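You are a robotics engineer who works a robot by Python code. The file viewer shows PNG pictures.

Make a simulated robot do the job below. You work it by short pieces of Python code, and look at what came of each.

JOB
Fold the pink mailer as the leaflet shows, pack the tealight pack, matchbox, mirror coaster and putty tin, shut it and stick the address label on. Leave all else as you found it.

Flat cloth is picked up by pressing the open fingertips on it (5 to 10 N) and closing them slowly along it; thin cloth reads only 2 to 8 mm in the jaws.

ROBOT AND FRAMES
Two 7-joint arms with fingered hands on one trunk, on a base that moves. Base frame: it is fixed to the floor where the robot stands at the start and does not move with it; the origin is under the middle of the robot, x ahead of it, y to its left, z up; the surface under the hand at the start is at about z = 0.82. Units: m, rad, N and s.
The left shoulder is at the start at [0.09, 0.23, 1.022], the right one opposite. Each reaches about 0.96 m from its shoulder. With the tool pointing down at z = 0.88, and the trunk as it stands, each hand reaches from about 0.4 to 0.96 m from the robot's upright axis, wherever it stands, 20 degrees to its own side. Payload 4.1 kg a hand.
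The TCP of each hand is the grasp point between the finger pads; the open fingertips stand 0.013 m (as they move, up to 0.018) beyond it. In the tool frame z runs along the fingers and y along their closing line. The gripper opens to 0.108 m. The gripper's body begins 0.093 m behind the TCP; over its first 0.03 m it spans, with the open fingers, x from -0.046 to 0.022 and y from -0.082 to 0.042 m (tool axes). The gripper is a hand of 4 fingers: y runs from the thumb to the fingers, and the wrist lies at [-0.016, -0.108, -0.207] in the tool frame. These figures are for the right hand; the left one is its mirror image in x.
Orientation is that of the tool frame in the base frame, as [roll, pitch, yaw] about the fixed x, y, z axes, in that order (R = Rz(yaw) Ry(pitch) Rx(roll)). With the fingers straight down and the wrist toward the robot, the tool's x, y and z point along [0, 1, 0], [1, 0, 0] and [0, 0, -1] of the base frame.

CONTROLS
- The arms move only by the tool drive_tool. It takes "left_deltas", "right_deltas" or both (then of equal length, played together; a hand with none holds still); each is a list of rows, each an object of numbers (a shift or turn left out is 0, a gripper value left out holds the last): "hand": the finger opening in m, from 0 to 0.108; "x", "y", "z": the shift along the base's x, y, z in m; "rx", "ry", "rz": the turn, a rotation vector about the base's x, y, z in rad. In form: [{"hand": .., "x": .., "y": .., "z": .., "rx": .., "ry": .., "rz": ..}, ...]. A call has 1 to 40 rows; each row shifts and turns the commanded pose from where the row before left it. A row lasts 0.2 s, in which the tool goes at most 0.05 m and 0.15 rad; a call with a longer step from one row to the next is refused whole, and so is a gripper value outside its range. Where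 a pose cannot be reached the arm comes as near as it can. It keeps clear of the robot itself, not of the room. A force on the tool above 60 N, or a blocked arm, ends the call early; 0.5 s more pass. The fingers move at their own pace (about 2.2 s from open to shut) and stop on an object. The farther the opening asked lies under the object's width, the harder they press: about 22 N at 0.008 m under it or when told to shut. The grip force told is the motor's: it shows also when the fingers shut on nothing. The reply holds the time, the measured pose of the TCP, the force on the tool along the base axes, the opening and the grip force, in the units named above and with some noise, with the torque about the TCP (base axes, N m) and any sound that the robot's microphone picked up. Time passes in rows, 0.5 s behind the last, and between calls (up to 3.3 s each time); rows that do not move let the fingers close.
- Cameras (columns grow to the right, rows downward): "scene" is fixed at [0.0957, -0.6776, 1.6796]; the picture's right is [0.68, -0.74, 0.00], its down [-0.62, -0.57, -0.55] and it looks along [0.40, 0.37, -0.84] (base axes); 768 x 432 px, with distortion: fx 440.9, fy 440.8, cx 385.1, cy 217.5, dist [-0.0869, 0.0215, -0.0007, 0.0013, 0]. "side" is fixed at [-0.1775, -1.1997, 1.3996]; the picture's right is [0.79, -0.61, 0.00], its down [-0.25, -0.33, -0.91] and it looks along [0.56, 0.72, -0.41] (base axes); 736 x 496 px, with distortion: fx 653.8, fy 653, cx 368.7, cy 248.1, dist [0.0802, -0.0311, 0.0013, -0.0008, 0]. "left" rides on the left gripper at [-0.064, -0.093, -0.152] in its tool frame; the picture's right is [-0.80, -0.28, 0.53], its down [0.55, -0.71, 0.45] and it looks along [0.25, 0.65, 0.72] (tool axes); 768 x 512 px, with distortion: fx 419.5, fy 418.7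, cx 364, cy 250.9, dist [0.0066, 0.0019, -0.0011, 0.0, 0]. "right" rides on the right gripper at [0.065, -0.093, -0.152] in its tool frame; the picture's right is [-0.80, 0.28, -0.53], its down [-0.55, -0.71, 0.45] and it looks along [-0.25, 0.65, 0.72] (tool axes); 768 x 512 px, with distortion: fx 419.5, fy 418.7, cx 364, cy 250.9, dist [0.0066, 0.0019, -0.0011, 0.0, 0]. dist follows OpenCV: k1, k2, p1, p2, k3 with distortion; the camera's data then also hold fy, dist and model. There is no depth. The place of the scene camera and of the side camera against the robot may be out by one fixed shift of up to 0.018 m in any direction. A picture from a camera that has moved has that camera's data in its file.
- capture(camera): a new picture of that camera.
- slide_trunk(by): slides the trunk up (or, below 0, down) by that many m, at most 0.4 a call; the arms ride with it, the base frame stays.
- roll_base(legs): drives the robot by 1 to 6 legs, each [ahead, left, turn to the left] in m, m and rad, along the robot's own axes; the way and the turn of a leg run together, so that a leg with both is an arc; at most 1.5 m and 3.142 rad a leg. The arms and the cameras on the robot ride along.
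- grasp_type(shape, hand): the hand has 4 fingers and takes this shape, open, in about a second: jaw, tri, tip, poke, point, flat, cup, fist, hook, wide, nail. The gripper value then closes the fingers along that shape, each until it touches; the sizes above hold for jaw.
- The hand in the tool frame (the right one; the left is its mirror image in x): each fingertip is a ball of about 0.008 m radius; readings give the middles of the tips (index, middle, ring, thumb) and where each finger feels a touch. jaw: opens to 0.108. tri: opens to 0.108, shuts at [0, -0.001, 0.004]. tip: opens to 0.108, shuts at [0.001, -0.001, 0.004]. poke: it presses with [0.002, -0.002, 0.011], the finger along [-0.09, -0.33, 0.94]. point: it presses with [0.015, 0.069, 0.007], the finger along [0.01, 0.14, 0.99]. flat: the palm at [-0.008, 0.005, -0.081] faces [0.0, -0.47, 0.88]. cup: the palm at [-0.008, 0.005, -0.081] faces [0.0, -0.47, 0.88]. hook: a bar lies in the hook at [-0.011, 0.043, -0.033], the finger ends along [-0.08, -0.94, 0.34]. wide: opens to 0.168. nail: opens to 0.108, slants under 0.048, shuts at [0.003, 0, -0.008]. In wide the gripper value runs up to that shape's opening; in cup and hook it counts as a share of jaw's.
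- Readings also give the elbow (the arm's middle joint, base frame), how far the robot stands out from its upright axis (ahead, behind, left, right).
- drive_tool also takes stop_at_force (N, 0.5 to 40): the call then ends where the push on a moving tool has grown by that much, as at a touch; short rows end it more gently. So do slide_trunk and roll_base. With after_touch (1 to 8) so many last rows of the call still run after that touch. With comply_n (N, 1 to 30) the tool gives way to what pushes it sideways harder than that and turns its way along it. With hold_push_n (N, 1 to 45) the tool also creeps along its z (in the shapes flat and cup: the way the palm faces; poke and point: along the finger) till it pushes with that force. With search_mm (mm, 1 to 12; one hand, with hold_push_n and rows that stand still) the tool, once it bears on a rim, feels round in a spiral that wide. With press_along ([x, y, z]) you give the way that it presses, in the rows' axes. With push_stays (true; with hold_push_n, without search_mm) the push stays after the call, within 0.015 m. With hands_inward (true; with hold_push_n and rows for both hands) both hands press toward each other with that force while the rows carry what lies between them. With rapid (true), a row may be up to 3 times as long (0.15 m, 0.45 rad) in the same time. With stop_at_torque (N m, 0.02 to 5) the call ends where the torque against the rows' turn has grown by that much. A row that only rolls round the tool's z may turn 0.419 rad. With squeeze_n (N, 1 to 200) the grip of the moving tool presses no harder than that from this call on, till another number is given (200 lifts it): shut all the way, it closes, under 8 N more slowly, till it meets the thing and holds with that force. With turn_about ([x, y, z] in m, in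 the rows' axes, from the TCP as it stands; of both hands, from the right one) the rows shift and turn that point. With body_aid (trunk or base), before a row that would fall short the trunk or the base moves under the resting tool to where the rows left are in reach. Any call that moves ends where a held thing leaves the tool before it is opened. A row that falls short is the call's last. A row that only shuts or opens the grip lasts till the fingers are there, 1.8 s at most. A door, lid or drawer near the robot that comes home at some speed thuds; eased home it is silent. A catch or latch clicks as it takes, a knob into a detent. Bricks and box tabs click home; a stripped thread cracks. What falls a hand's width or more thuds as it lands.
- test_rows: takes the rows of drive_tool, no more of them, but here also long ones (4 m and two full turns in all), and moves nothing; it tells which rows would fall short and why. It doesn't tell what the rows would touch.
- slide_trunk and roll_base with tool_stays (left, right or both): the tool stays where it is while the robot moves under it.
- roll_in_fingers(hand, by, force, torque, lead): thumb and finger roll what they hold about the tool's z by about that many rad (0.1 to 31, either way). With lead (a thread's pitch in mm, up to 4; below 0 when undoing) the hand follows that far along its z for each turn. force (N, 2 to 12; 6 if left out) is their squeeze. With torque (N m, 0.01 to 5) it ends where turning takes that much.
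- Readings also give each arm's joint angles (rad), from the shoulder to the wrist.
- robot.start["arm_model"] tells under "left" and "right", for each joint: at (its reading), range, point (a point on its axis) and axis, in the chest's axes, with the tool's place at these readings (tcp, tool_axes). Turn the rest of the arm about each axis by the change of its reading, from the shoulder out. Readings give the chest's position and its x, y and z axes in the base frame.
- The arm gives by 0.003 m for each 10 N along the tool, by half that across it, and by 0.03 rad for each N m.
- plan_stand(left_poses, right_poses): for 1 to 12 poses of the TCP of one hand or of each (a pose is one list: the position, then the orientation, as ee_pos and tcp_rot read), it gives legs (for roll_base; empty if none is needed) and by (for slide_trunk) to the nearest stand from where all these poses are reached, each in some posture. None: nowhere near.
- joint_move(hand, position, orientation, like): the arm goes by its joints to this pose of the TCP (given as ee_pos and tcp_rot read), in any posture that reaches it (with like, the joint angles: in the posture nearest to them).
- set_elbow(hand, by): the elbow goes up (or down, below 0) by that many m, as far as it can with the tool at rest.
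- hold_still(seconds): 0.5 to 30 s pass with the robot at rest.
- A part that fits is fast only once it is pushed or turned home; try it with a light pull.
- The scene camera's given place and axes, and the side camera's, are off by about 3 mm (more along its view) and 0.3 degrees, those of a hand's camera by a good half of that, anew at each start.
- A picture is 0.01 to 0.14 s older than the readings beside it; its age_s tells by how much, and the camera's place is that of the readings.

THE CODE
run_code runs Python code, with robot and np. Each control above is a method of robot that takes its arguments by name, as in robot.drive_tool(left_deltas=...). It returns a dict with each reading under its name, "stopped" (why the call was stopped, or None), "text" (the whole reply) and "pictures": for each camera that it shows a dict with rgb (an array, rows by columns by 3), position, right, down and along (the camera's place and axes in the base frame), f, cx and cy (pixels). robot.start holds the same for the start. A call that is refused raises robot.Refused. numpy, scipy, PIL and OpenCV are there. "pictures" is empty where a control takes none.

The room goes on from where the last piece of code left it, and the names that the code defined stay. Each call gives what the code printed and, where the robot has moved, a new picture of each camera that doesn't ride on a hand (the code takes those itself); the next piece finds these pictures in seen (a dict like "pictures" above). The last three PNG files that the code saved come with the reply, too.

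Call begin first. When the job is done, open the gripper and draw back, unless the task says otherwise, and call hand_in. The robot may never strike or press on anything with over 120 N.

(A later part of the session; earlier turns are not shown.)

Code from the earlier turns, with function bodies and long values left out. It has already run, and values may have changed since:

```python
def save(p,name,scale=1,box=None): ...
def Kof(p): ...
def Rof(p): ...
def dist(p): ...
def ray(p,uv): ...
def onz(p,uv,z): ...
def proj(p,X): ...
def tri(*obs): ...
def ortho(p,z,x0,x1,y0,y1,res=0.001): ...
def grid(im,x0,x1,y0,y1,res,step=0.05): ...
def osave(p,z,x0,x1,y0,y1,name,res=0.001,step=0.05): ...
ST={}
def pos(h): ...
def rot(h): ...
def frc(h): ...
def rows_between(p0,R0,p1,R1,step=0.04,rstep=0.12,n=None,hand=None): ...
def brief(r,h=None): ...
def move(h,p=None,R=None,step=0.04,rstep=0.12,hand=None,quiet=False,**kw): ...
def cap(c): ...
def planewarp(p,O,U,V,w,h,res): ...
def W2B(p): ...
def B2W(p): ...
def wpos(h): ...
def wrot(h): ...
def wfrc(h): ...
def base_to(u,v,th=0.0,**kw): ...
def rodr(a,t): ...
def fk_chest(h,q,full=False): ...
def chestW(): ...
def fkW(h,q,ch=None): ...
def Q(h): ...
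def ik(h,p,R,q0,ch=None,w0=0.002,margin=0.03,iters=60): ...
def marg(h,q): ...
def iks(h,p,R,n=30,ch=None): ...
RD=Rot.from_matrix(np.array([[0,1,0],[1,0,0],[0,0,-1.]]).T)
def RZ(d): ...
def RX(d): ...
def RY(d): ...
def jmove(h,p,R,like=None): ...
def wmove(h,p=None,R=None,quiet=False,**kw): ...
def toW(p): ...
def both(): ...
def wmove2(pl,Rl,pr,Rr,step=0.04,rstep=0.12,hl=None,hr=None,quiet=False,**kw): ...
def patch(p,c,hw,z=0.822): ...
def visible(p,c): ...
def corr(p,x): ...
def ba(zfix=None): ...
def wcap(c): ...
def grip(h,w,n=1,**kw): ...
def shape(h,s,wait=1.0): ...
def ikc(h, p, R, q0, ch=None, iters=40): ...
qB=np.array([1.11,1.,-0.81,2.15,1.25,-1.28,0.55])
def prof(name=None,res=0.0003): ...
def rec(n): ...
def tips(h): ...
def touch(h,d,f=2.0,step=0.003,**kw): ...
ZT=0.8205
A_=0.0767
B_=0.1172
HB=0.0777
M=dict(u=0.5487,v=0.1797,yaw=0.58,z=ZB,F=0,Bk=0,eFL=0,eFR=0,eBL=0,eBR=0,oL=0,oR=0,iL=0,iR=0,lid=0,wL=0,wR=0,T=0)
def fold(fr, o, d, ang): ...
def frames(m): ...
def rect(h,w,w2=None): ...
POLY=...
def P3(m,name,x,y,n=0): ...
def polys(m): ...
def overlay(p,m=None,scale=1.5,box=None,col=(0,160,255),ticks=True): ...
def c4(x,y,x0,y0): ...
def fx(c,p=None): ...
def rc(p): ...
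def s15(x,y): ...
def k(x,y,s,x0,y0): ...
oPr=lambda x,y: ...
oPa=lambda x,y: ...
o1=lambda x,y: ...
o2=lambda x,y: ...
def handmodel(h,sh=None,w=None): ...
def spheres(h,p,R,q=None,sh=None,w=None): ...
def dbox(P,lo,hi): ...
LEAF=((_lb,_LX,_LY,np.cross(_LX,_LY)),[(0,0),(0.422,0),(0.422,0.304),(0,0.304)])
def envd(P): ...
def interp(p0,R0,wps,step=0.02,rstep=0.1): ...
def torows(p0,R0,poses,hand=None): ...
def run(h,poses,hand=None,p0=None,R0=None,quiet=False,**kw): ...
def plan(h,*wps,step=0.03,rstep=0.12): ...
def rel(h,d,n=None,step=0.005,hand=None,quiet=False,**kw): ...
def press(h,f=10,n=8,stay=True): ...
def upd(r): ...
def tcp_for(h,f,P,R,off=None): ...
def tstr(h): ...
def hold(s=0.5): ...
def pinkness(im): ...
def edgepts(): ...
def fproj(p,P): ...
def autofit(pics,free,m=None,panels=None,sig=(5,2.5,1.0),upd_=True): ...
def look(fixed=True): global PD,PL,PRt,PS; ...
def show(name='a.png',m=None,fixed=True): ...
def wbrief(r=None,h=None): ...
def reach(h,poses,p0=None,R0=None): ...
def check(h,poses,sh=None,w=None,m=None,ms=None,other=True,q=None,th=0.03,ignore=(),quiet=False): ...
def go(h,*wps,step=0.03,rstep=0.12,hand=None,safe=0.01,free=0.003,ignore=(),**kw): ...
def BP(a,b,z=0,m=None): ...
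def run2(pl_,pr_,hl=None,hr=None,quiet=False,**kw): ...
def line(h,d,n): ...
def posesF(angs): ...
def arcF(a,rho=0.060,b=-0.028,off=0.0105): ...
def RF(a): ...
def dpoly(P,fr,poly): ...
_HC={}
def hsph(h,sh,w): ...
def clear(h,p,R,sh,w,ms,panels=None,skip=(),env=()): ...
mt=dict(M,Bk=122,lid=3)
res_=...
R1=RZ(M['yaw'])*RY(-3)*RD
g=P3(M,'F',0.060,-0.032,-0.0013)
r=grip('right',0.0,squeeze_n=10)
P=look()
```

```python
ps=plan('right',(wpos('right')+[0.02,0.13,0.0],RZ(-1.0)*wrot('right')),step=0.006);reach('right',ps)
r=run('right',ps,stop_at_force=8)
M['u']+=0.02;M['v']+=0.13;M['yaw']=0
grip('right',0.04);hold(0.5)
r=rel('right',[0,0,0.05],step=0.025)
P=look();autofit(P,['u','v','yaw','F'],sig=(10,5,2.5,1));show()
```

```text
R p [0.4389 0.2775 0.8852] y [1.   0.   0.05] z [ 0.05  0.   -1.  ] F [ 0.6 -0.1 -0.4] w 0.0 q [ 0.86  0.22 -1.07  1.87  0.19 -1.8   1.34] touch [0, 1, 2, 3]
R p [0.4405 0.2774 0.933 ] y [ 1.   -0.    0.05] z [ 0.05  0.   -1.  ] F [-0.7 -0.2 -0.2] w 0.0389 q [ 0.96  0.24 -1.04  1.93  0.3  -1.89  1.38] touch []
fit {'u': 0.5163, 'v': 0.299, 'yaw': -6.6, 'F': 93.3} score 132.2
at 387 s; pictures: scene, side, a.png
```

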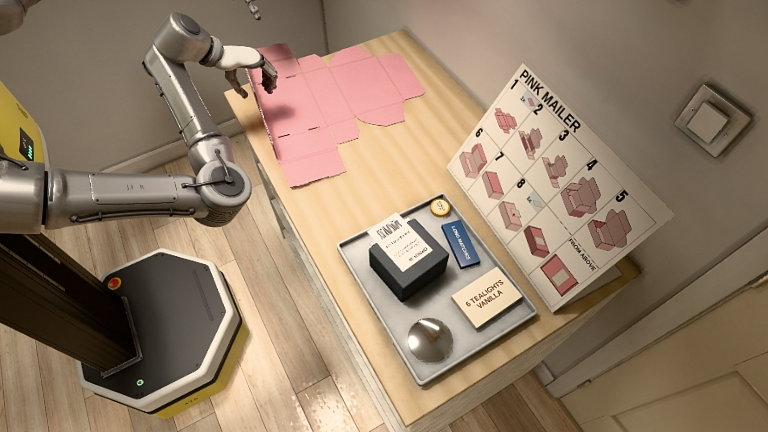

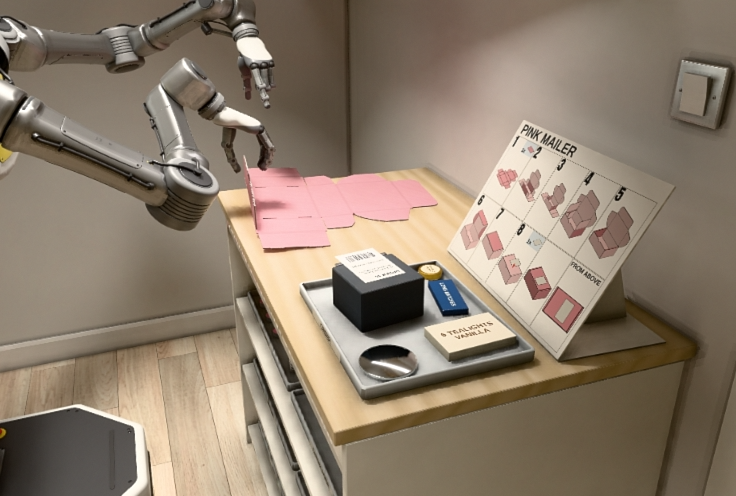

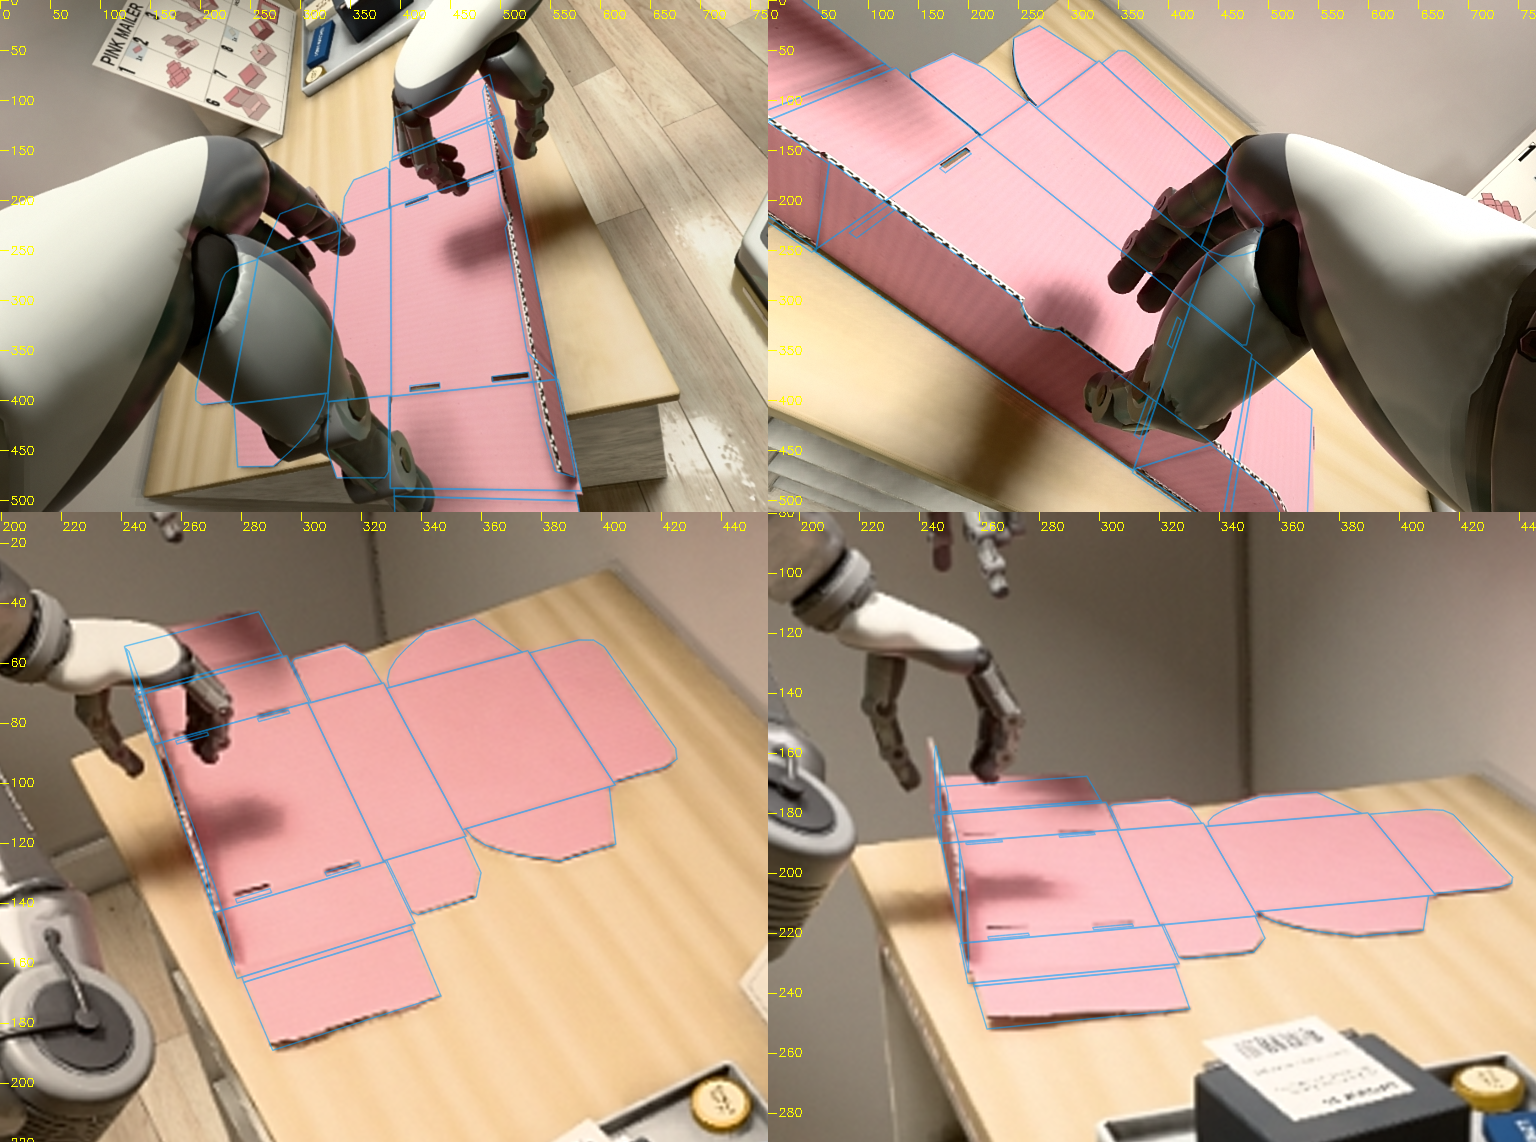

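```python
R1=RZ(M['yaw'])*RY(-3)*RD
g=P3(M,'F',0.060,-0.032,-0.0013)
r=go('right',(g+[0,0,0.05],R1),(g,R1))
r=grip('right',0.0,squeeze_n=18);hold(0.5)
ps=plan('right',(wpos('right')+[0.0,-0.004,0.0],RZ(15)*wrot('right')),rstep=0.02);reach('right',ps)
r=run('right',ps,stop_at_force=8)
M['yaw']=4;M['v']+=0.01
P=look();autofit(P,['u','v','yaw','F'],sig=(10,5,2.5,1));show()
```

```text
chk right n 3 jm 0.05  F:16(idx1@2)
R p [0.4359 0.2755 0.8832] y [ 0.99 -0.12  0.05] z [ 0.05 -0.01 -1.  ] F [-0.3  0.1 -0.5] w 0.0389 q [ 0.93  0.24 -1.14  1.87  0.25 -1.87  1.53] touch []
R p [0.4367 0.2707 0.8851] y [0.99 0.15 0.05] z [ 0.05  0.01 -1.  ] F [-0.3 -0.1  0. ] w 0.0 q [ 0.93  0.34 -1.16  1.94  0.31 -1.67  1.35] touch [0, 1, 2, 3]
fit {'u': 0.5122, 'v': 0.3028, 'yaw': -1.8, 'F': 93.7} score 123.7
at 397 s; pictures: scene, side, a.png
```

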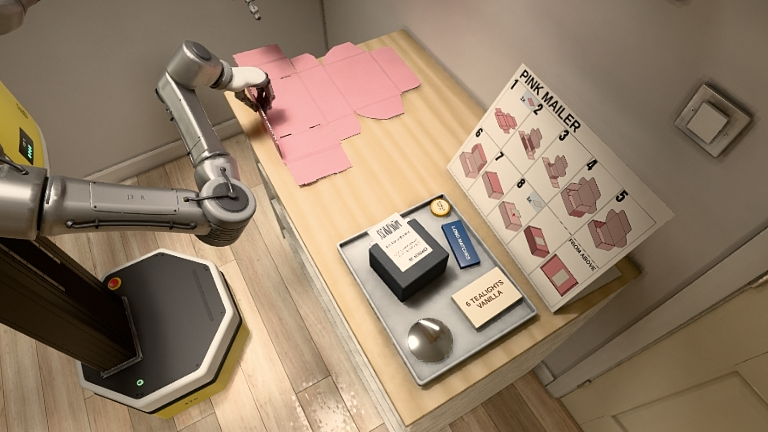

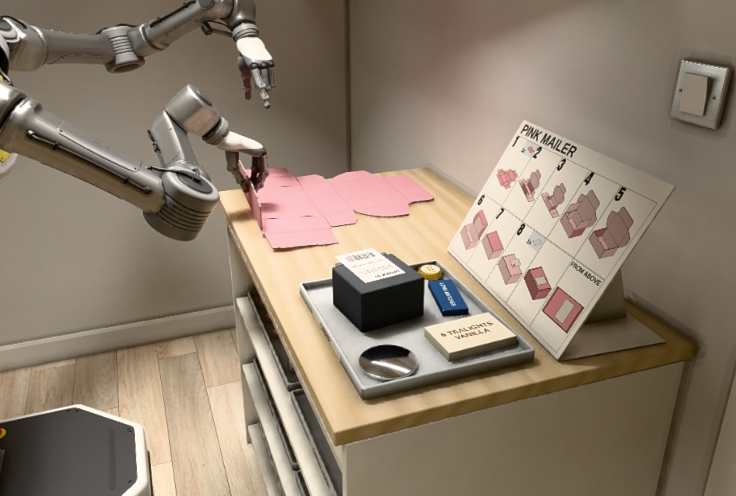

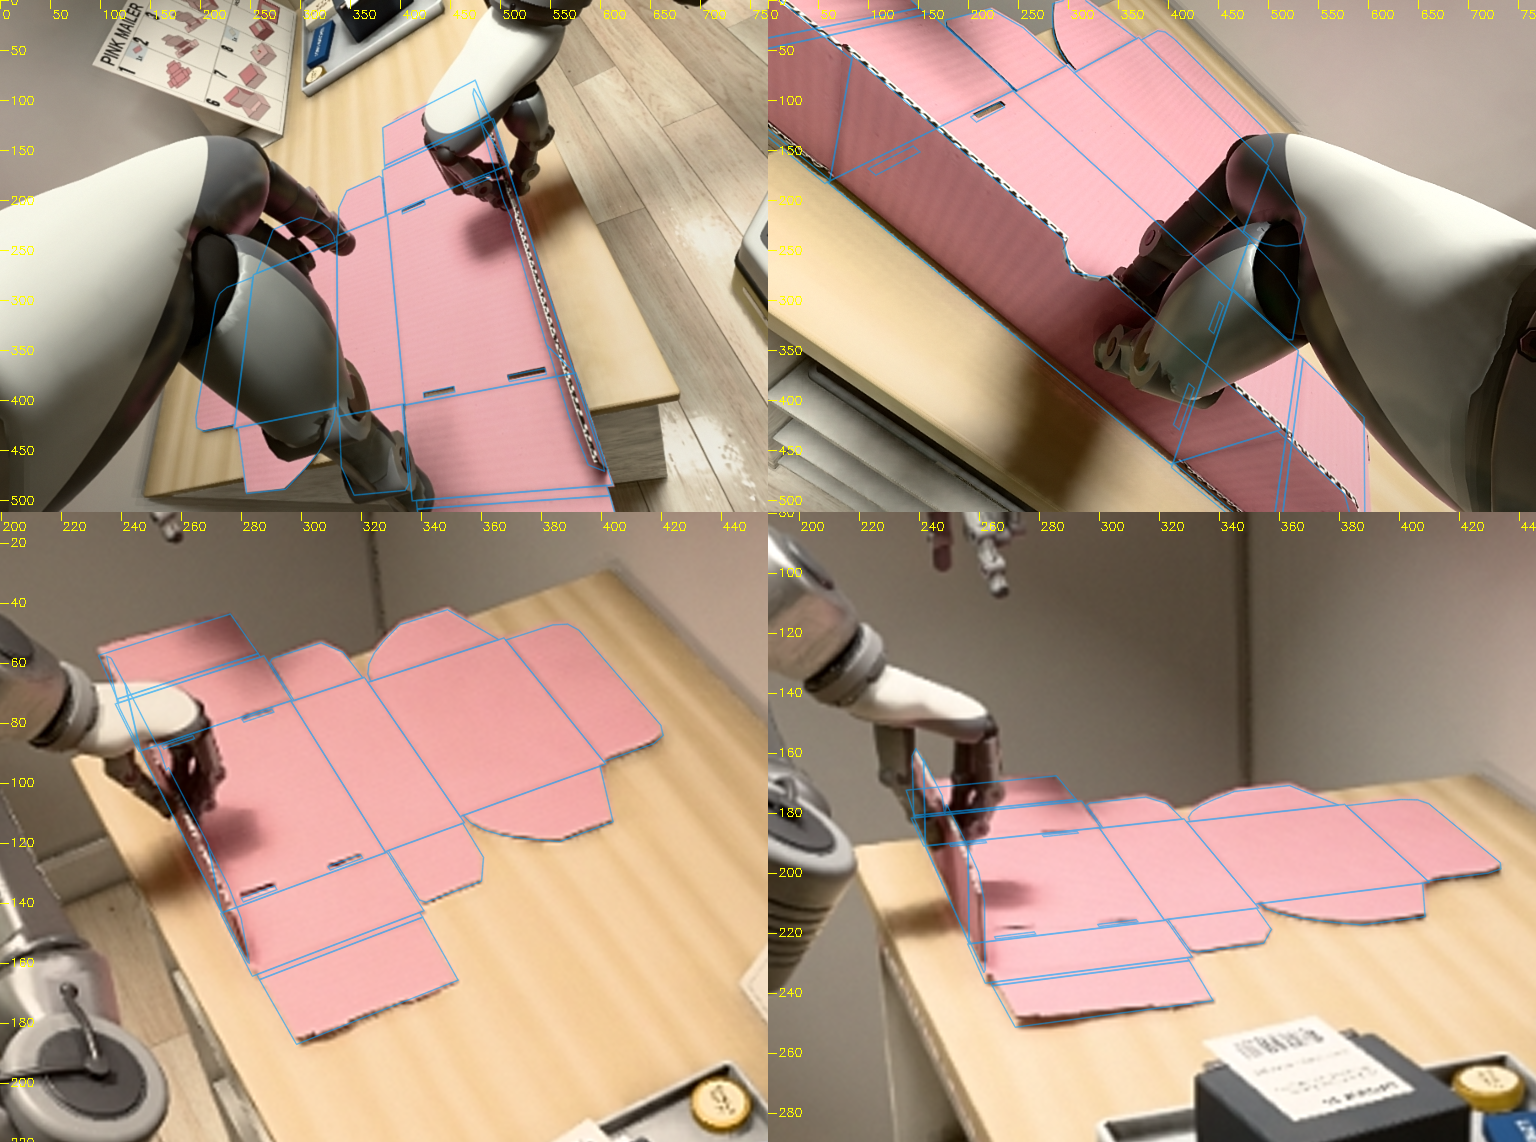

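```python
ps=plan('right',(wpos('right')+[0.0,0.0,0.0],RZ(6)*wrot('right')),rstep=0.015)
r=run('right',ps,stop_at_force=8)
grip('right',0.04,squeeze_n=200);hold(0.5)
r=rel('right',[0,0,0.05],step=0.025)
M['yaw']=3
P=look();autofit(P,['u','v','yaw','F'],sig=(10,5,2.5,1));print(P3(M,'wL',0.07,0.065),P3(M,'wL',0.07,0.119),P3(M,'base',A_,B_))
```

```text
R p [0.4368 0.2711 0.8856] y [0.97 0.25 0.05] z [ 0.05  0.01 -1.  ] F [-0.6 -1.2  0.6] w 0.0 q [ 0.94  0.38 -1.17  1.96  0.35 -1.6   1.29] touch [0, 1, 2, 3]
R p [0.4369 0.2717 0.9334] y [0.97 0.25 0.05] z [ 0.05  0.01 -1.  ] F [ 0.  -1.   0.2] w 0.04 q [ 1.    0.38 -1.09  2.02  0.43 -1.69  1.27] touch []
fit {'u': 0.5047, 'v': 0.3152, 'yaw': 7.1, 'F': 95.5} score 125.9
[0.7004 0.5181 0.8239] [0.754  0.5248 0.8241] [0.5662 0.4411 0.8233]
at 405 s; pictures: scene, side
```

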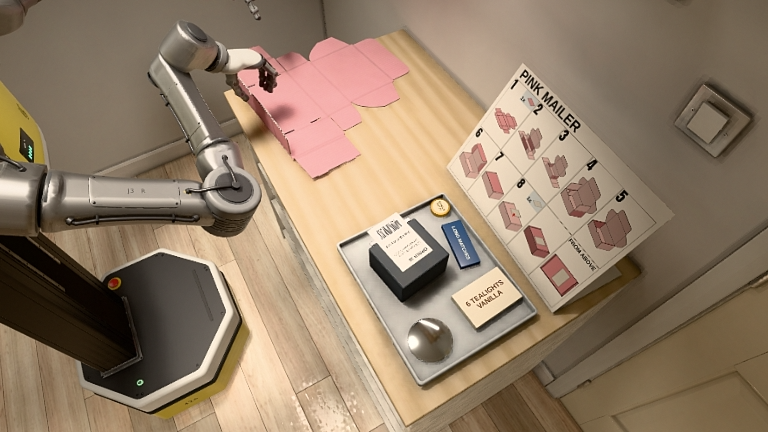

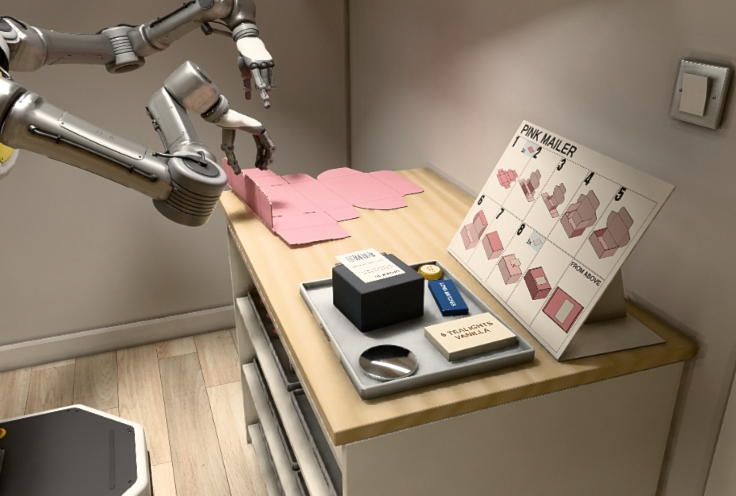

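```python
M['F']=91;M['Bk']=1.6
IDXL=np.array([-0.0155,0.068,0.0007])
KB=np.array([[-8,.16,.138,80,0,0,0],[0,.16,.135,80,0,0,0],[20,.16,.12,80,10,5,12],[40,.14,.09,70,35,10,12],[60,.10,.08,55,30,12,7],[80,.068,.08,45,10,12,2],[100,.064,.08,45,-10,12,0],[125,.062,.08,45,-32,12,0]])
def poseB(a,m0=None):
    m0=m0 or M
    rho,b,pit,roll,dl,lid=[np.interp(a,KB[:,0],KB[:,i]) for i in range(1,7)]
    m=dict(m0,Bk=a,lid=lid)
    P=P3(m,'Bk',rho,b,-0.0115) if rho<HB else P3(m,'lid',rho-HB,b,-0.0115)
    R=RZ(m0['yaw'])*RY(roll)*RZ(-90-dl)*RY(-pit)*RD
    return P-R.apply(IDXL),R,dict(m,Bk=max(a,1.6))
for a in(-8,0,10,20,30,40,50,60,70,80,90,100,110,120):
    p,R,m=poseB(a);print(a,(p+R.apply(IDXL)).round(3),clear('left',p,R,'point',0,[m],skip=('idx',),env=('table',)),clear('left',p,R,'point',0,[m],skip=('idxTIP','idx2'),env=('table',)))
RH=RZ(M['yaw'])*RY(-10)*RZ(90)*RD
pH=BP(0.0,0.02,0.009)
print('hold',clear('right',pH,RH,'tip',0.108,[dict(M,Bk=102,lid=3)],['F','Bk','lid','T','wR','eBR','eFR']))
for bu in(-0.05,0.0,0.05):
  for bv in(0.30,0.40):
    for cz in(1.0,1.1,1.2):
        ch=(np.array([bu+0.004,bv,cz]),np.eye(3));q=np.array([0.9,0.6,-0.3,1.2,2.2,-1.5,-1.2]);mm=9;el=[]
        for a in(-8,20,40,60,80,100,120):
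            p,R,m=poseB(a);q,e=ikc('left',p,R,q,ch,iters=10);mm=min(mm,marg('left',q) if e<1e-3 else -e);el.append(fkW('left',q,ch)[2][3])
        qr,e=ikc('right',pH,RH,qB,ch)
        print(bu,bv,cz,'L %.2f'%mm,np.array(el)[[0,-1]].round(2).tolist(),'R %.2f'%(marg('right',qr) if e<1e-3 else -e),fkW('right',qr,ch)[2][3].round(2))
```

```text
-8 [0.719 0.481 0.79 ] (np.float64(0.05436928140537749), 'wL', 'thumbTIP') (np.float64(0.030563353900814286), 'wL', 'idx1')
0 [0.723 0.479 0.812] (np.float64(0.03231030602322538), 'wL', 'thumbTIP') (np.float64(0.00850437851866219), 'wL', 'idx1')
10 [0.723 0.471 0.848] (np.float64(0.027907343297281208), 'wL', 'thumbTIP') (np.float64(0.004696468087988948), 'wL', 'idx1')
20 [0.714 0.462 0.884] (np.float64(0.025487173414991793), 'wL', 'thumbTIP') (np.float64(0.005410110709440665), 'wL', 'idx1')
30 [0.695 0.445 0.902] (np.float64(0.01896626271593898), 'wL', 'thumbTIP') (np.float64(0.005123662290716955), 'wL', 'idx1')
40 [0.676 0.427 0.915] (np.float64(0.01256944943310075), 'wL', 'thumbTIP') (np.float64(0.0056401314733306), 'wL', 'idx1')
50 [0.651 0.419 0.913] (np.float64(0.011544589045599248), 'wL', 'thumb2') (np.float64(0.006055394631841956), 'lid', 'idx1')
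60 [0.629 0.411 0.907] (np.float64(0.01143491263042633), 'eBL', 'thumb2') (np.float64(0.006815557583154032), 'lid', 'idx1')
70 [0.61  0.409 0.899] (np.float64(0.013517086423160834), 'eBL', 'thumbTIP') (np.float64(0.006633118749801058), 'lid', 'idx1')
80 [0.594 0.407 0.888] (np.float64(0.013859156316997155), 'eBL', 'thumbTIP') (np.float64(0.0059488332075213445), 'Bk', 'idx1')
90 [0.582 0.406 0.889] (np.float64(0.013859156316997193), 'eBL', 'thumbTIP') (np.float64(0.005948833207521237), 'Bk', 'idx1')
100 [0.571 0.404 0.888] (np.float64(0.013859156316997204), 'eBL', 'thumbTIP') (np.float64(0.005948833207521251), 'Bk', 'idx1')
110 [0.56  0.403 0.887] (np.float64(0.01381485028394578), 'eBL', 'thumbTIP') (np.float64(0.006131955004707028), 'Bk', 'idx1')
120 [0.55  0.402 0.883] (np.float64(0.013764879370719747), 'eBL', 'thumbTIP') (np.float64(0.006312507747853295), 'Bk', 'idx1')
hold (np.float64(-0.015944783222488428), 'T', 'wrist')
-0.05 0.3 1.0 L -0.06 [[0.36, 0.62, 0.82], [0.28, 0.78, 0.83]] R 0.44 [ 0.39 -0.1   1.  ]
-0.05 0.3 1.1 L -0.11 [[0.34, 0.62, 0.88], [0.26, 0.76, 0.89]] R 0.47 [ 0.38 -0.1   1.03]
-0.05 0.3 1.2 L -0.16 [[0.31, 0.62, 0.95], [0.42, 0.48, 1.17]] R 0.58 [ 0.36 -0.09  1.07]
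-0.05 0.4 1.0 L -0.05 [[0.37, 0.67, 0.82], [0.31, 0.84, 0.82]] R 0.37 [ 0.34 -0.08  0.99]
-0.05 0.4 1.1 L -0.09 [[0.35, 0.67, 0.88], [0.29, 0.83, 0.88]] R 0.39 [ 0.33 -0.07  1.03]
-0.05 0.4 1.2 L -0.15 [[0.32, 0.67, 0.95], [0.27, 0.8, 0.95]] R 0.49 [ 0.31 -0.06  1.07]
0.0 0.3 1.0 L -0.03 [[0.41, 0.62, 0.81], [0.29, 0.8, 0.81]] R 0.28 [ 0.43 -0.11  0.99]
0.0 0.3 1.1 L -0.07 [[0.38, 0.62, 0.87], [0.27, 0.79, 0.88]] R 0.32 [ 0.42 -0.11  1.03]
0.0 0.3 1.2 L -0.13 [[0.35, 0.62, 0.94], [0.26, 0.77, 0.95]] R 0.43 [ 0.4  -0.1   1.06]
0.0 0.4 1.0 L -0.10 [[0.42, 0.68, 0.82], [0.4, 0.43, 1.13]] R 0.20 [ 0.37 -0.09  0.97]
0.0 0.4 1.1 L -0.06 [[0.38, 0.67, 0.87], [0.3, 0.85, 0.87]] R 0.23 [ 0.36 -0.09  1.01]
0.0 0.4 1.2 L -0.11 [[0.36, 0.67, 0.93], [0.28, 0.83, 0.94]] R 0.34 [ 0.34 -0.08  1.06]
0.05 0.3 1.0 L 0.31 [[0.4, 0.66, 0.75], [0.31, 0.82, 0.81]] R 0.13 [ 0.48 -0.11  0.95]
0.05 0.3 1.1 L -0.03 [[0.41, 0.61, 0.84], [0.28, 0.81, 0.87]] R 0.17 [ 0.46 -0.12  1.01]
0.05 0.3 1.2 L -0.09 [[0.37, 0.62, 0.91], [0.26, 0.79, 0.94]] R 0.30 [ 0.44 -0.11  1.06]
0.05 0.4 1.0 L 0.36 [[0.39, 0.72, 0.72], [0.36, 0.89, 0.81]] R 0.05 [ 0.41 -0.06  0.87]
0.05 0.4 1.1 L -0.02 [[0.41, 0.65, 0.84], [0.32, 0.88, 0.87]] R 0.08 [ 0.37 -0.07  0.92]
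0.05 0.4 1.2 L -0.07 [[0.38, 0.66, 0.91], [0.3, 0.86, 0.93]] R 0.19 [ 0.38 -0.1   1.06]
at 405 s; pictures: none, as the robot has not moved
```

```python
KB=np.array([[-8,.15,.138,72,0,-10,0],[0,.15,.135,72,0,-10,0],[20,.15,.12,75,10,0,12],[40,.135,.09,68,35,8,12],[60,.10,.08,55,30,12,7],[80,.068,.08,45,10,12,2],[100,.064,.08,45,-10,12,0],[125,.062,.08,45,-32,12,0]])
for a in(-8,0,10,20,30,40):
    p,R,m=poseB(a);print(a,(p+R.apply(IDXL)).round(3),clear('left',p,R,'point',0,[m],skip=('idx',),env=('table',)),clear('left',p,R,'point',0,[m],skip=('idxTIP','idx2'),env=('table',)))
best=[]
for lean in(15,20,25):
  for a in(-0.015,-0.005,0.005,0.015):
    for yw in(90,75):
      R=RZ(M['yaw']+yw-90)*RY(-lean)*RZ(90)*RD
      c=clear('right',BP(a,0.01,0.009),R,'tip',0.108,[dict(M,Bk=100,lid=3)],['F','Bk','lid','T','wR','eBR','eFR']);best.append((float(round(c[0],4)),lean,a,yw,c[1:]))
print(sorted(best,reverse=True)[:4])
RH=RZ(M['yaw']-15)*RY(-15)*RZ(90)*RD;pH=BP(0.005,0.01,0.009)
for hd in(-15,-25):
 for bu in(-0.03,0.02):
  for bv in(0.35,0.45):
    for cz in(1.0,1.08,1.15):
        ch=(np.array([bu+0.004,bv,cz]),RZ(hd).as_matrix());q=np.array([0.9,0.6,-0.3,1.2,2.2,-1.5,-1.2]);mm=9;el=[]
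        for a in(-8,20,40,60,80,100,120):
            p,R,m=poseB(a);q,e=ikc('left',p,R,q,ch,iters=10);mm=min(mm,marg('left',q) if e<1e-3 else -e);el.append(fkW('left',q,ch)[2][3])
        qr,e=ikc('right',pH,RH,qB,ch)
        print(hd,bu,bv,cz,'L %.2f'%mm,np.array(el)[[0,-1]].round(2).tolist(),'R %.2f'%(marg('right',qr) if e<1e-3 else -e),fkW('right',qr,ch)[2][3].round(2))
```

```text
-8 [0.709 0.48  0.791] (np.float64(0.04739891782197047), 'wL', 'thumbTIP') (np.float64(0.02552887682212289), 'wL', 'idx1')
0 [0.713 0.477 0.812] (np.float64(0.026728413519743706), 'wL', 'thumbTIP') (np.float64(0.004705592205429094), 'wL', 'idx1')
10 [0.713 0.47  0.846] (np.float64(0.022331477657590745), 'wL', 'thumbTIP') (np.float64(0.0011896928362069258), 'wL', 'idx1')
20 [0.705 0.461 0.878] (np.float64(0.02112635068899746), 'wL', 'thumbTIP') (np.float64(0.002861095041412451), 'wL', 'idx1')
30 [0.69  0.444 0.897] (np.float64(0.016045564360216796), 'wL', 'thumbTIP') (np.float64(0.00344058558124476), 'wL', 'idx1')
40 [0.673 0.427 0.911] (np.float64(0.011270814933644183), 'wL', 'thumbTIP') (np.float64(0.004887221939274249), 'wL', 'idx1')
[(0.0263, 20, 0.005, 90, ('T', 'wrist')), (0.0253, 25, 0.015, 90, ('F', 'thumb0')), (0.0234, 15, 0.005, 75, ('lid', 'palm')), (0.022, 20, 0.015, 75, ('lid', 'palm'))]
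-15 -0.03 0.35 1.0 L 0.50 [[0.33, 0.69, 0.71], [0.31, 0.82, 0.81]] R 0.42 [ 0.33 -0.09  1.01]
-15 -0.03 0.35 1.08 L 0.50 [[0.35, 0.68, 0.8], [0.29, 0.82, 0.86]] R 0.45 [ 0.32 -0.09  1.03]
-15 -0.03 0.35 1.15 L -0.09 [[0.42, 0.68, 0.96], [0.48, 0.43, 1.19]] R 0.52 [ 0.31 -0.09  1.04]
-15 -0.03 0.45 1.0 L 0.44 [[0.32, 0.76, 0.7], [0.36, 0.89, 0.81]] R 0.37 [ 0.27 -0.06  0.99]
-15 -0.03 0.45 1.08 L 0.51 [[0.33, 0.73, 0.78], [0.33, 0.88, 0.86]] R 0.39 [ 0.27 -0.06  1.02]
-15 -0.03 0.45 1.15 L 0.43 [[0.39, 0.7, 0.89], [0.31, 0.87, 0.9]] R 0.45 [ 0.26 -0.05  1.04]
-15 0.02 0.35 1.0 L 0.34 [[0.32, 0.71, 0.69], [0.33, 0.85, 0.81]] R 0.26 [ 0.37 -0.11  1.  ]
-15 0.02 0.35 1.08 L 0.40 [[0.33, 0.69, 0.76], [0.3, 0.84, 0.86]] R 0.29 [ 0.36 -0.11  1.03]
-15 0.02 0.35 1.15 L 0.43 [[0.37, 0.68, 0.85], [0.28, 0.83, 0.9]] R 0.36 [ 0.35 -0.1   1.04]
-15 0.02 0.45 1.0 L 0.27 [[0.33, 0.78, 0.67], [0.38, 0.91, 0.82]] R 0.20 [ 0.31 -0.08  0.97]
-15 0.02 0.45 1.08 L 0.33 [[0.33, 0.75, 0.75], [0.35, 0.91, 0.86]] R 0.22 [ 0.29 -0.08  1.  ]
-15 0.02 0.45 1.15 L 0.43 [[0.35, 0.73, 0.83], [0.33, 0.9, 0.9]] R 0.29 [ 0.28 -0.07  1.04]
-25 -0.03 0.35 1.0 L 0.42 [[0.33, 0.69, 0.7], [0.31, 0.82, 0.8]] R 0.57 [ 0.29 -0.08  1.02]
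-25 -0.03 0.35 1.08 L 0.48 [[0.34, 0.67, 0.78], [0.29, 0.81, 0.85]] R 0.60 [ 0.29 -0.08  1.04]
-25 -0.03 0.35 1.15 L 0.29 [[0.4, 0.65, 0.89], [0.27, 0.8, 0.9]] R 0.66 [ 0.28 -0.07  1.06]
-25 -0.03 0.45 1.0 L 0.34 [[0.32, 0.75, 0.68], [0.36, 0.89, 0.81]] R 0.52 [ 0.25 -0.05  1.01]
-25 -0.03 0.45 1.08 L 0.40 [[0.33, 0.73, 0.76], [0.33, 0.88, 0.86]] R 0.54 [ 0.24 -0.04  1.03]
-25 -0.03 0.45 1.15 L 0.50 [[0.36, 0.71, 0.84], [0.31, 0.87, 0.9]] R 0.60 [ 0.23 -0.04  1.05]
-25 0.02 0.35 1.0 L 0.27 [[0.32, 0.7, 0.68], [0.32, 0.84, 0.81]] R 0.40 [ 0.33 -0.1   1.02]
-25 0.02 0.35 1.08 L 0.33 [[0.33, 0.68, 0.75], [0.3, 0.83, 0.86]] R 0.43 [ 0.33 -0.1   1.04]
-25 0.02 0.35 1.15 L 0.42 [[0.36, 0.67, 0.83], [0.28, 0.82, 0.9]] R 0.49 [ 0.32 -0.09  1.05]
-25 0.02 0.45 1.0 L 0.18 [[0.33, 0.77, 0.67], [0.39, 0.93, 0.84]] R 0.34 [ 0.28 -0.07  1.  ]
-25 0.02 0.45 1.08 L 0.24 [[0.33, 0.75, 0.74], [0.36, 0.91, 0.87]] R 0.36 [ 0.27 -0.07  1.02]
-25 0.02 0.45 1.15 L 0.34 [[0.35, 0.73, 0.81], [0.33, 0.9, 0.9]] R 0.43 [ 0.26 -0.06  1.04]
at 405 s; pictures: none, as the robot has not moved
```

```python
r=go('right',([0.45,0.26,0.98],RZ(25)*RY(-10)*RD),([0.47,0.05,1.13],RZ(70)*RD))
r=go('left',([0.46,0.50,1.13],RZ(-65)*RD))
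shape('right','tip',0);grip('right',0.108);shape('left','point',0)
r=base_to(-0.02,0.36,np.radians(-18))
r=upd(robot.slide_trunk(by=-0.09));wbrief(r);print(B2W(ST['chest position']))
RH=RZ(M['yaw'])*RY(-20)*RZ(90)*RD;pH=BP(0.005,0.01,0.022)
r=go('left',([0.58,0.58,1.05],RZ(-80)*RY(-30)*RD))
r=go('right',(pH+[0.0,0,0.12],RZ(M['yaw'])*RY(-10)*RZ(90)*RD),(pH+[0,0,0.03],RH),(pH,RH))
r=touch('right',[0,0,-0.025],step=0.002);r=press('right',18,n=8);print(tips('right')[[0,3]])
P=look();autofit(P,['u','v','yaw','F','Bk']);show()
```

```text
chk right n 11 jm 0.34  
R p [0.4681 0.0499 1.1311] y [0.33 0.94 0.  ] z [-0.  0. -1.] F [-0.  -0.6 -0.4] w 0.04 q [ 1.18  1.02 -0.62  1.93  1.72 -1.39 -0.08] touch []
  chk left n 4 jm 0.57  
L p [0.4605 0.4996 1.1292] y [ 0.43 -0.91 -0.  ] z [ 0.  0. -1.] F [ 0.4 -0.3  0.8] w 0.1013 q [ 1.    1.24 -0.45  1.87  1.84 -1.44 -0.28] touch []
base [-0.0219  0.363   0.    ] -0.300029524845807 None
L p [0.6495 0.4613 1.0405] y [ 0.13 -0.99 -0.  ] z [ 0.  0. -1.] F [-0.2  0.5  0.4] w 0.1039 q [ 1.01  1.24 -0.45  1.87  1.84 -1.44 -0.28] touch []
R p [0.5202 0.0266 1.0413] y [ 0.61  0.79 -0.  ] z [-0.  0. -1.] F [0.6 0.9 0.2] w 0.1034 q [ 1.19  1.03 -0.62  1.93  1.73 -1.39 -0.08] touch []
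[-0.0151  0.3598  1.1027]
  chk left n 5 jm 0.47  
L p [0.5822 0.5772 1.0499] y [ 0.15 -0.85  0.5 ] z [ 0.09 -0.49 -0.87] F [ 0.6 -0.2 -1. ] w 0.1039 q [ 0.07  1.43  0.39  1.98  2.32 -1.09 -0.69] touch []
  chk right n 15 jm 0.46  base:11(idxTIP@14) table:14(idxTIP@14)
R p [0.5062 0.3252 0.8462] y [-0.12  0.99 -0.  ] z [ 0.34  0.04 -0.94] F [-0.4 -1.  -0.1] w 0.1034 q [ 1.07  0.47 -1.04  2.05  1.19 -1.13 -0.48] touch []
R p [0.5086 0.3254 0.8307] y [-0.12  0.99  0.02] z [ 0.34  0.06 -0.94] F [-2.1 -2.3 17.9] w 0.0991 q [ 1.03  0.47 -1.05  2.03  1.17 -1.1  -0.5 ] touch [0, 3]
[[0.5014 0.388  0.8299]
 [0.5248 0.2645 0.8323]]
fit {'u': 0.5043, 'v': 0.3149, 'yaw': 7.2, 'F': 87.6, 'Bk': 3.9} score 153.1
at 429 s; pictures: scene, side, a.png
```

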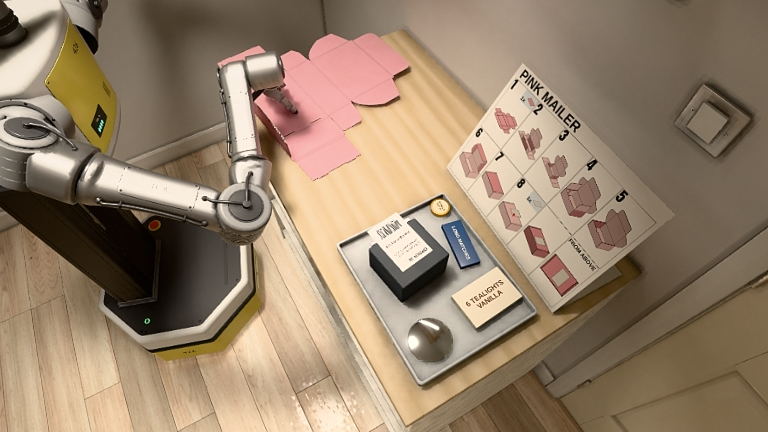

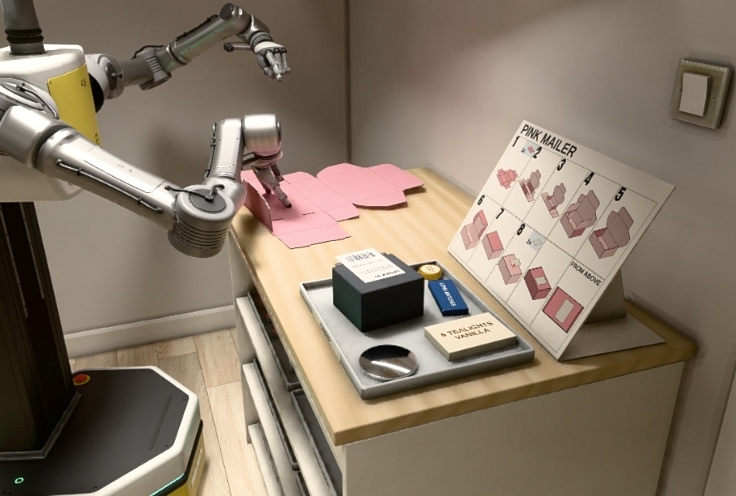

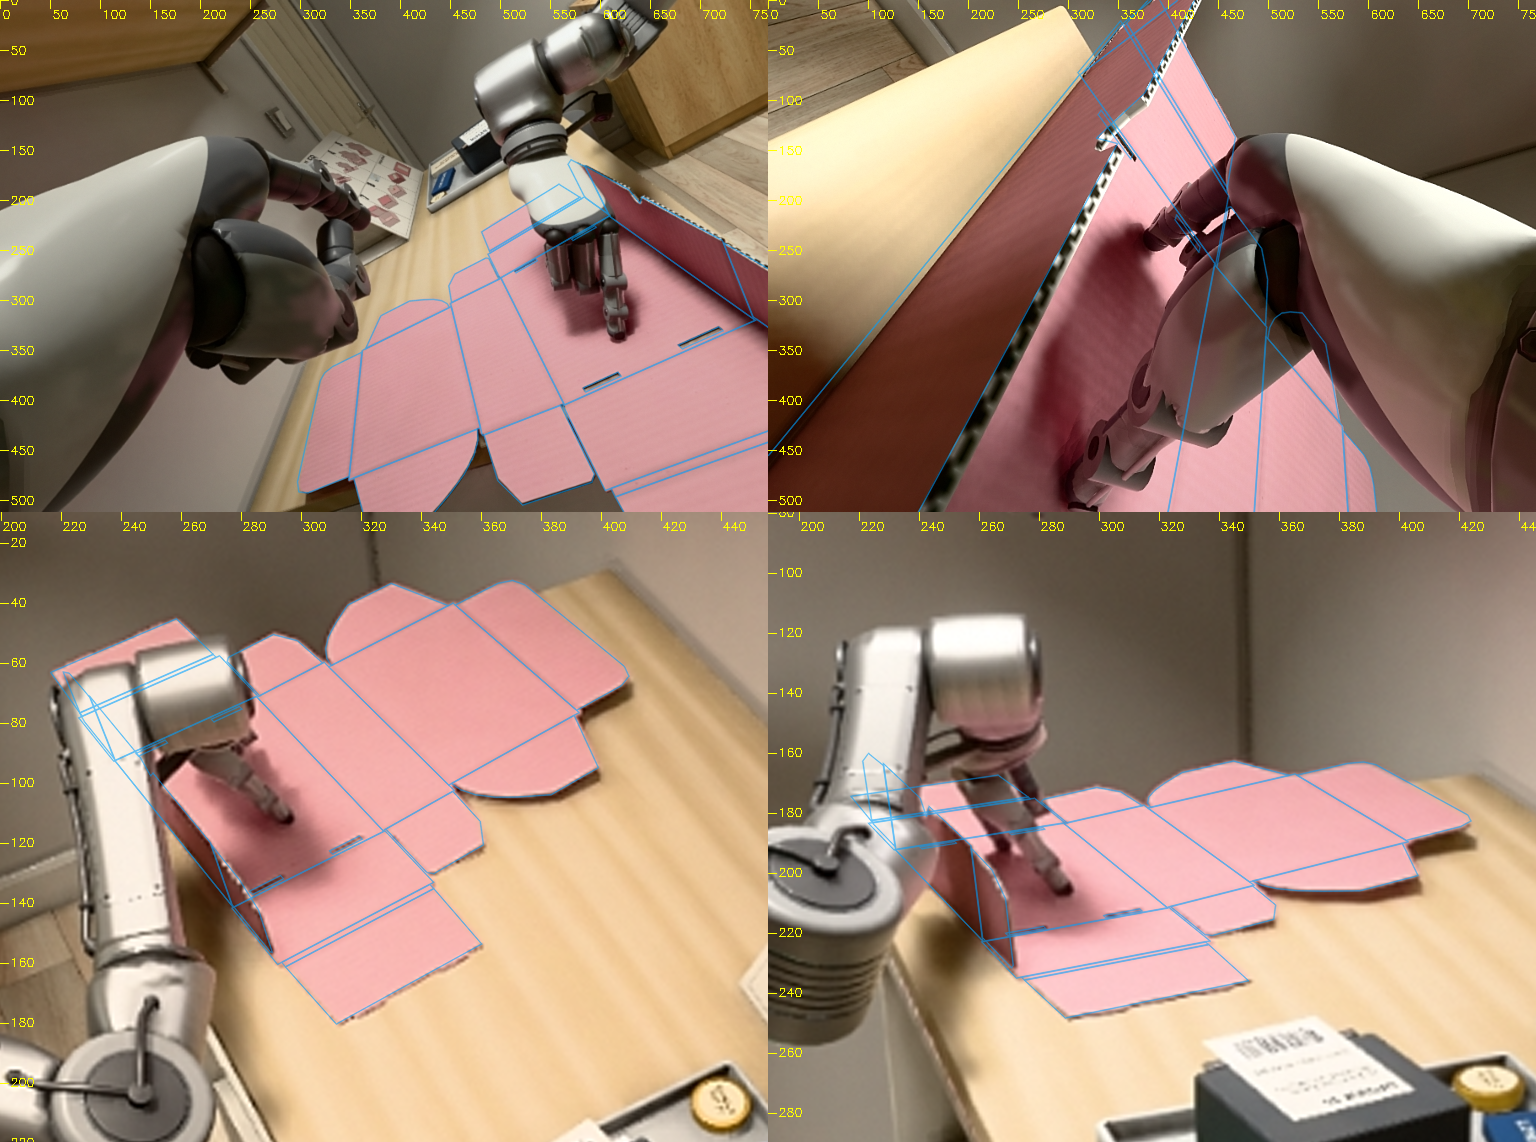

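```python
def envd(P):
    return {'leaflet':dpoly(P,*LEAF),'wall':np.minimum(0.98-P[:,0],1.11-P[:,1]),'disp':dbox(P,(0.48,-0.352,0.8),(0.616,-0.19,0.905)),'tray':dbox(P,(0.43,-0.495,0.8),(0.725,-0.158,0.843)),'table':dbox(P,(0.381,-0.57,0),(1.0,0.451,ZT))}
print(ST['left_fingertips'])
p,R,m=poseB(-5)
ps=plan('left',([0.68,0.62,0.92],R),(p+[0.0,0.09,0],R),(p,R))
q,b=check('left',ps);reach('left',ps)
pp=[poseB(a) for a in np.arange(-5,101,3.5)]
check('left',[x[:2] for x in pp],ms=[x[2] for x in pp],q=q);reach('left',ps+[x[:2] for x in pp])
```

```text
[[-0.0152, 0.0686, 0.0006], [0.0096, -0.0071, -0.0607], [0.027, -0.0106, -0.0668], [-0.0105, 0.0337, -0.0297]]
  chk left n 17 jm 0.30  table:20(idxTIP@16) wL:24(idx1@16)
  chk left n 31 jm 0.43  wL:1(idx1@2) Bk:1(idxTIP@30) lid:1(idxTIP@22) eBL:10(idx1@30) table:16(idxTIP@3) other:56(idxTIP@30)
at 429 s; pictures: scene, side
```

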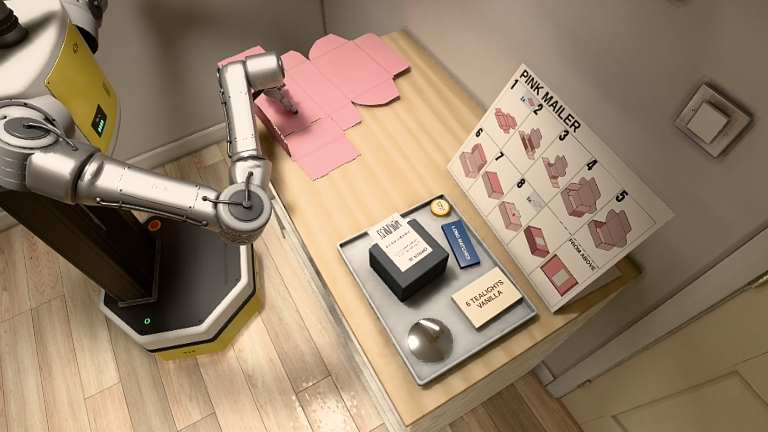

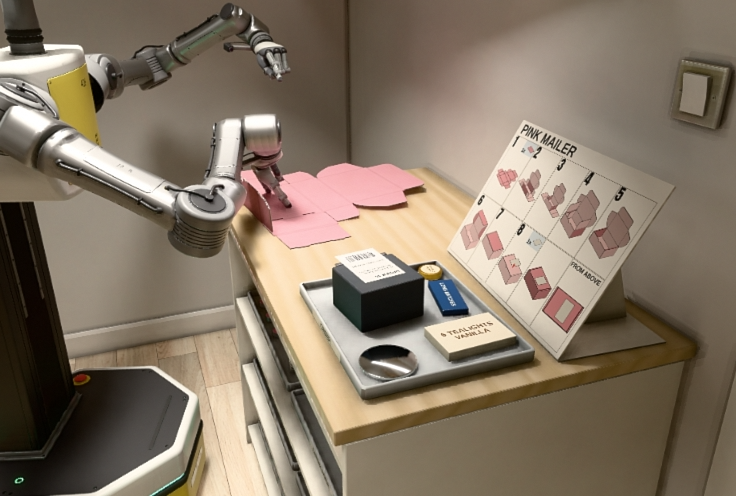

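```python
r=run('left',ps)
def arc(h,fn,a0,a1,da=3.0,f=8,quiet=False):
    n=max(1,int(np.ceil(abs(a1-a0)/da)));pp=[fn(a) for a in np.linspace(a0,a1,n+1)[1:]]
    ps=interp(wpos(h),wrot(h),[x[:2] for x in pp],step=0.03,rstep=0.13)
    r=run(h,ps,quiet=True,**({'stop_at_force':f} if f else {}));hold(0.6);o='left' if h=='right' else 'right'
    if not quiet: print(a1,tips(h)[0],'F',wfrc(h).round(1),'other',wfrc(o).round(1),wpos(o),ST[h+'_touch'],(r['stopped'] or '')[:60],[l for l in r['text'].split('\n') if 'short' in l or 'sound' in l.lower()])
    return r
for a0,a1 in((-5,15),(15,40)):
    r=arc('left',poseB,a0,a1)
    if r['stopped']:break
M['Bk']=40;M['lid']=10
P=look();autofit(P,['Bk','lid']);autofit(P,['u','v','yaw','Bk','lid']);show()
```

```text
L p [0.7192 0.5045 0.7363] y [ 0.09 -0.29  0.95] z [ 0.28 -0.91 -0.31] F [0.7 0.1 0.7] w 0.1039 q [ 0.4   0.52  0.34  0.91  2.26 -1.46 -1.7 ] touch []
15 [0.711  0.4672 0.8615] F [ 0.2  0.5 -0.6] other [ 1.1  2.7 18.9] [0.5071 0.3276 0.8314] [[-0.0193, 0.0729, -0.0199], None, None, None]  []
40 [0.6732 0.4262 0.9101] F [ 2.   1.6 -1.4] other [ 0.6  1.4 18.6] [0.5071 0.3278 0.8314] [[-0.0209, 0.0705, 0.0018], None, None, None]  []
fit {'Bk': 41.9, 'lid': 5.7} score 67.0
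fit {'u': 0.5038, 'v': 0.3149, 'yaw': 7.5, 'Bk': 41.4, 'lid': 6.1} score 71.2
at 443 s; pictures: scene, side, a.png
```

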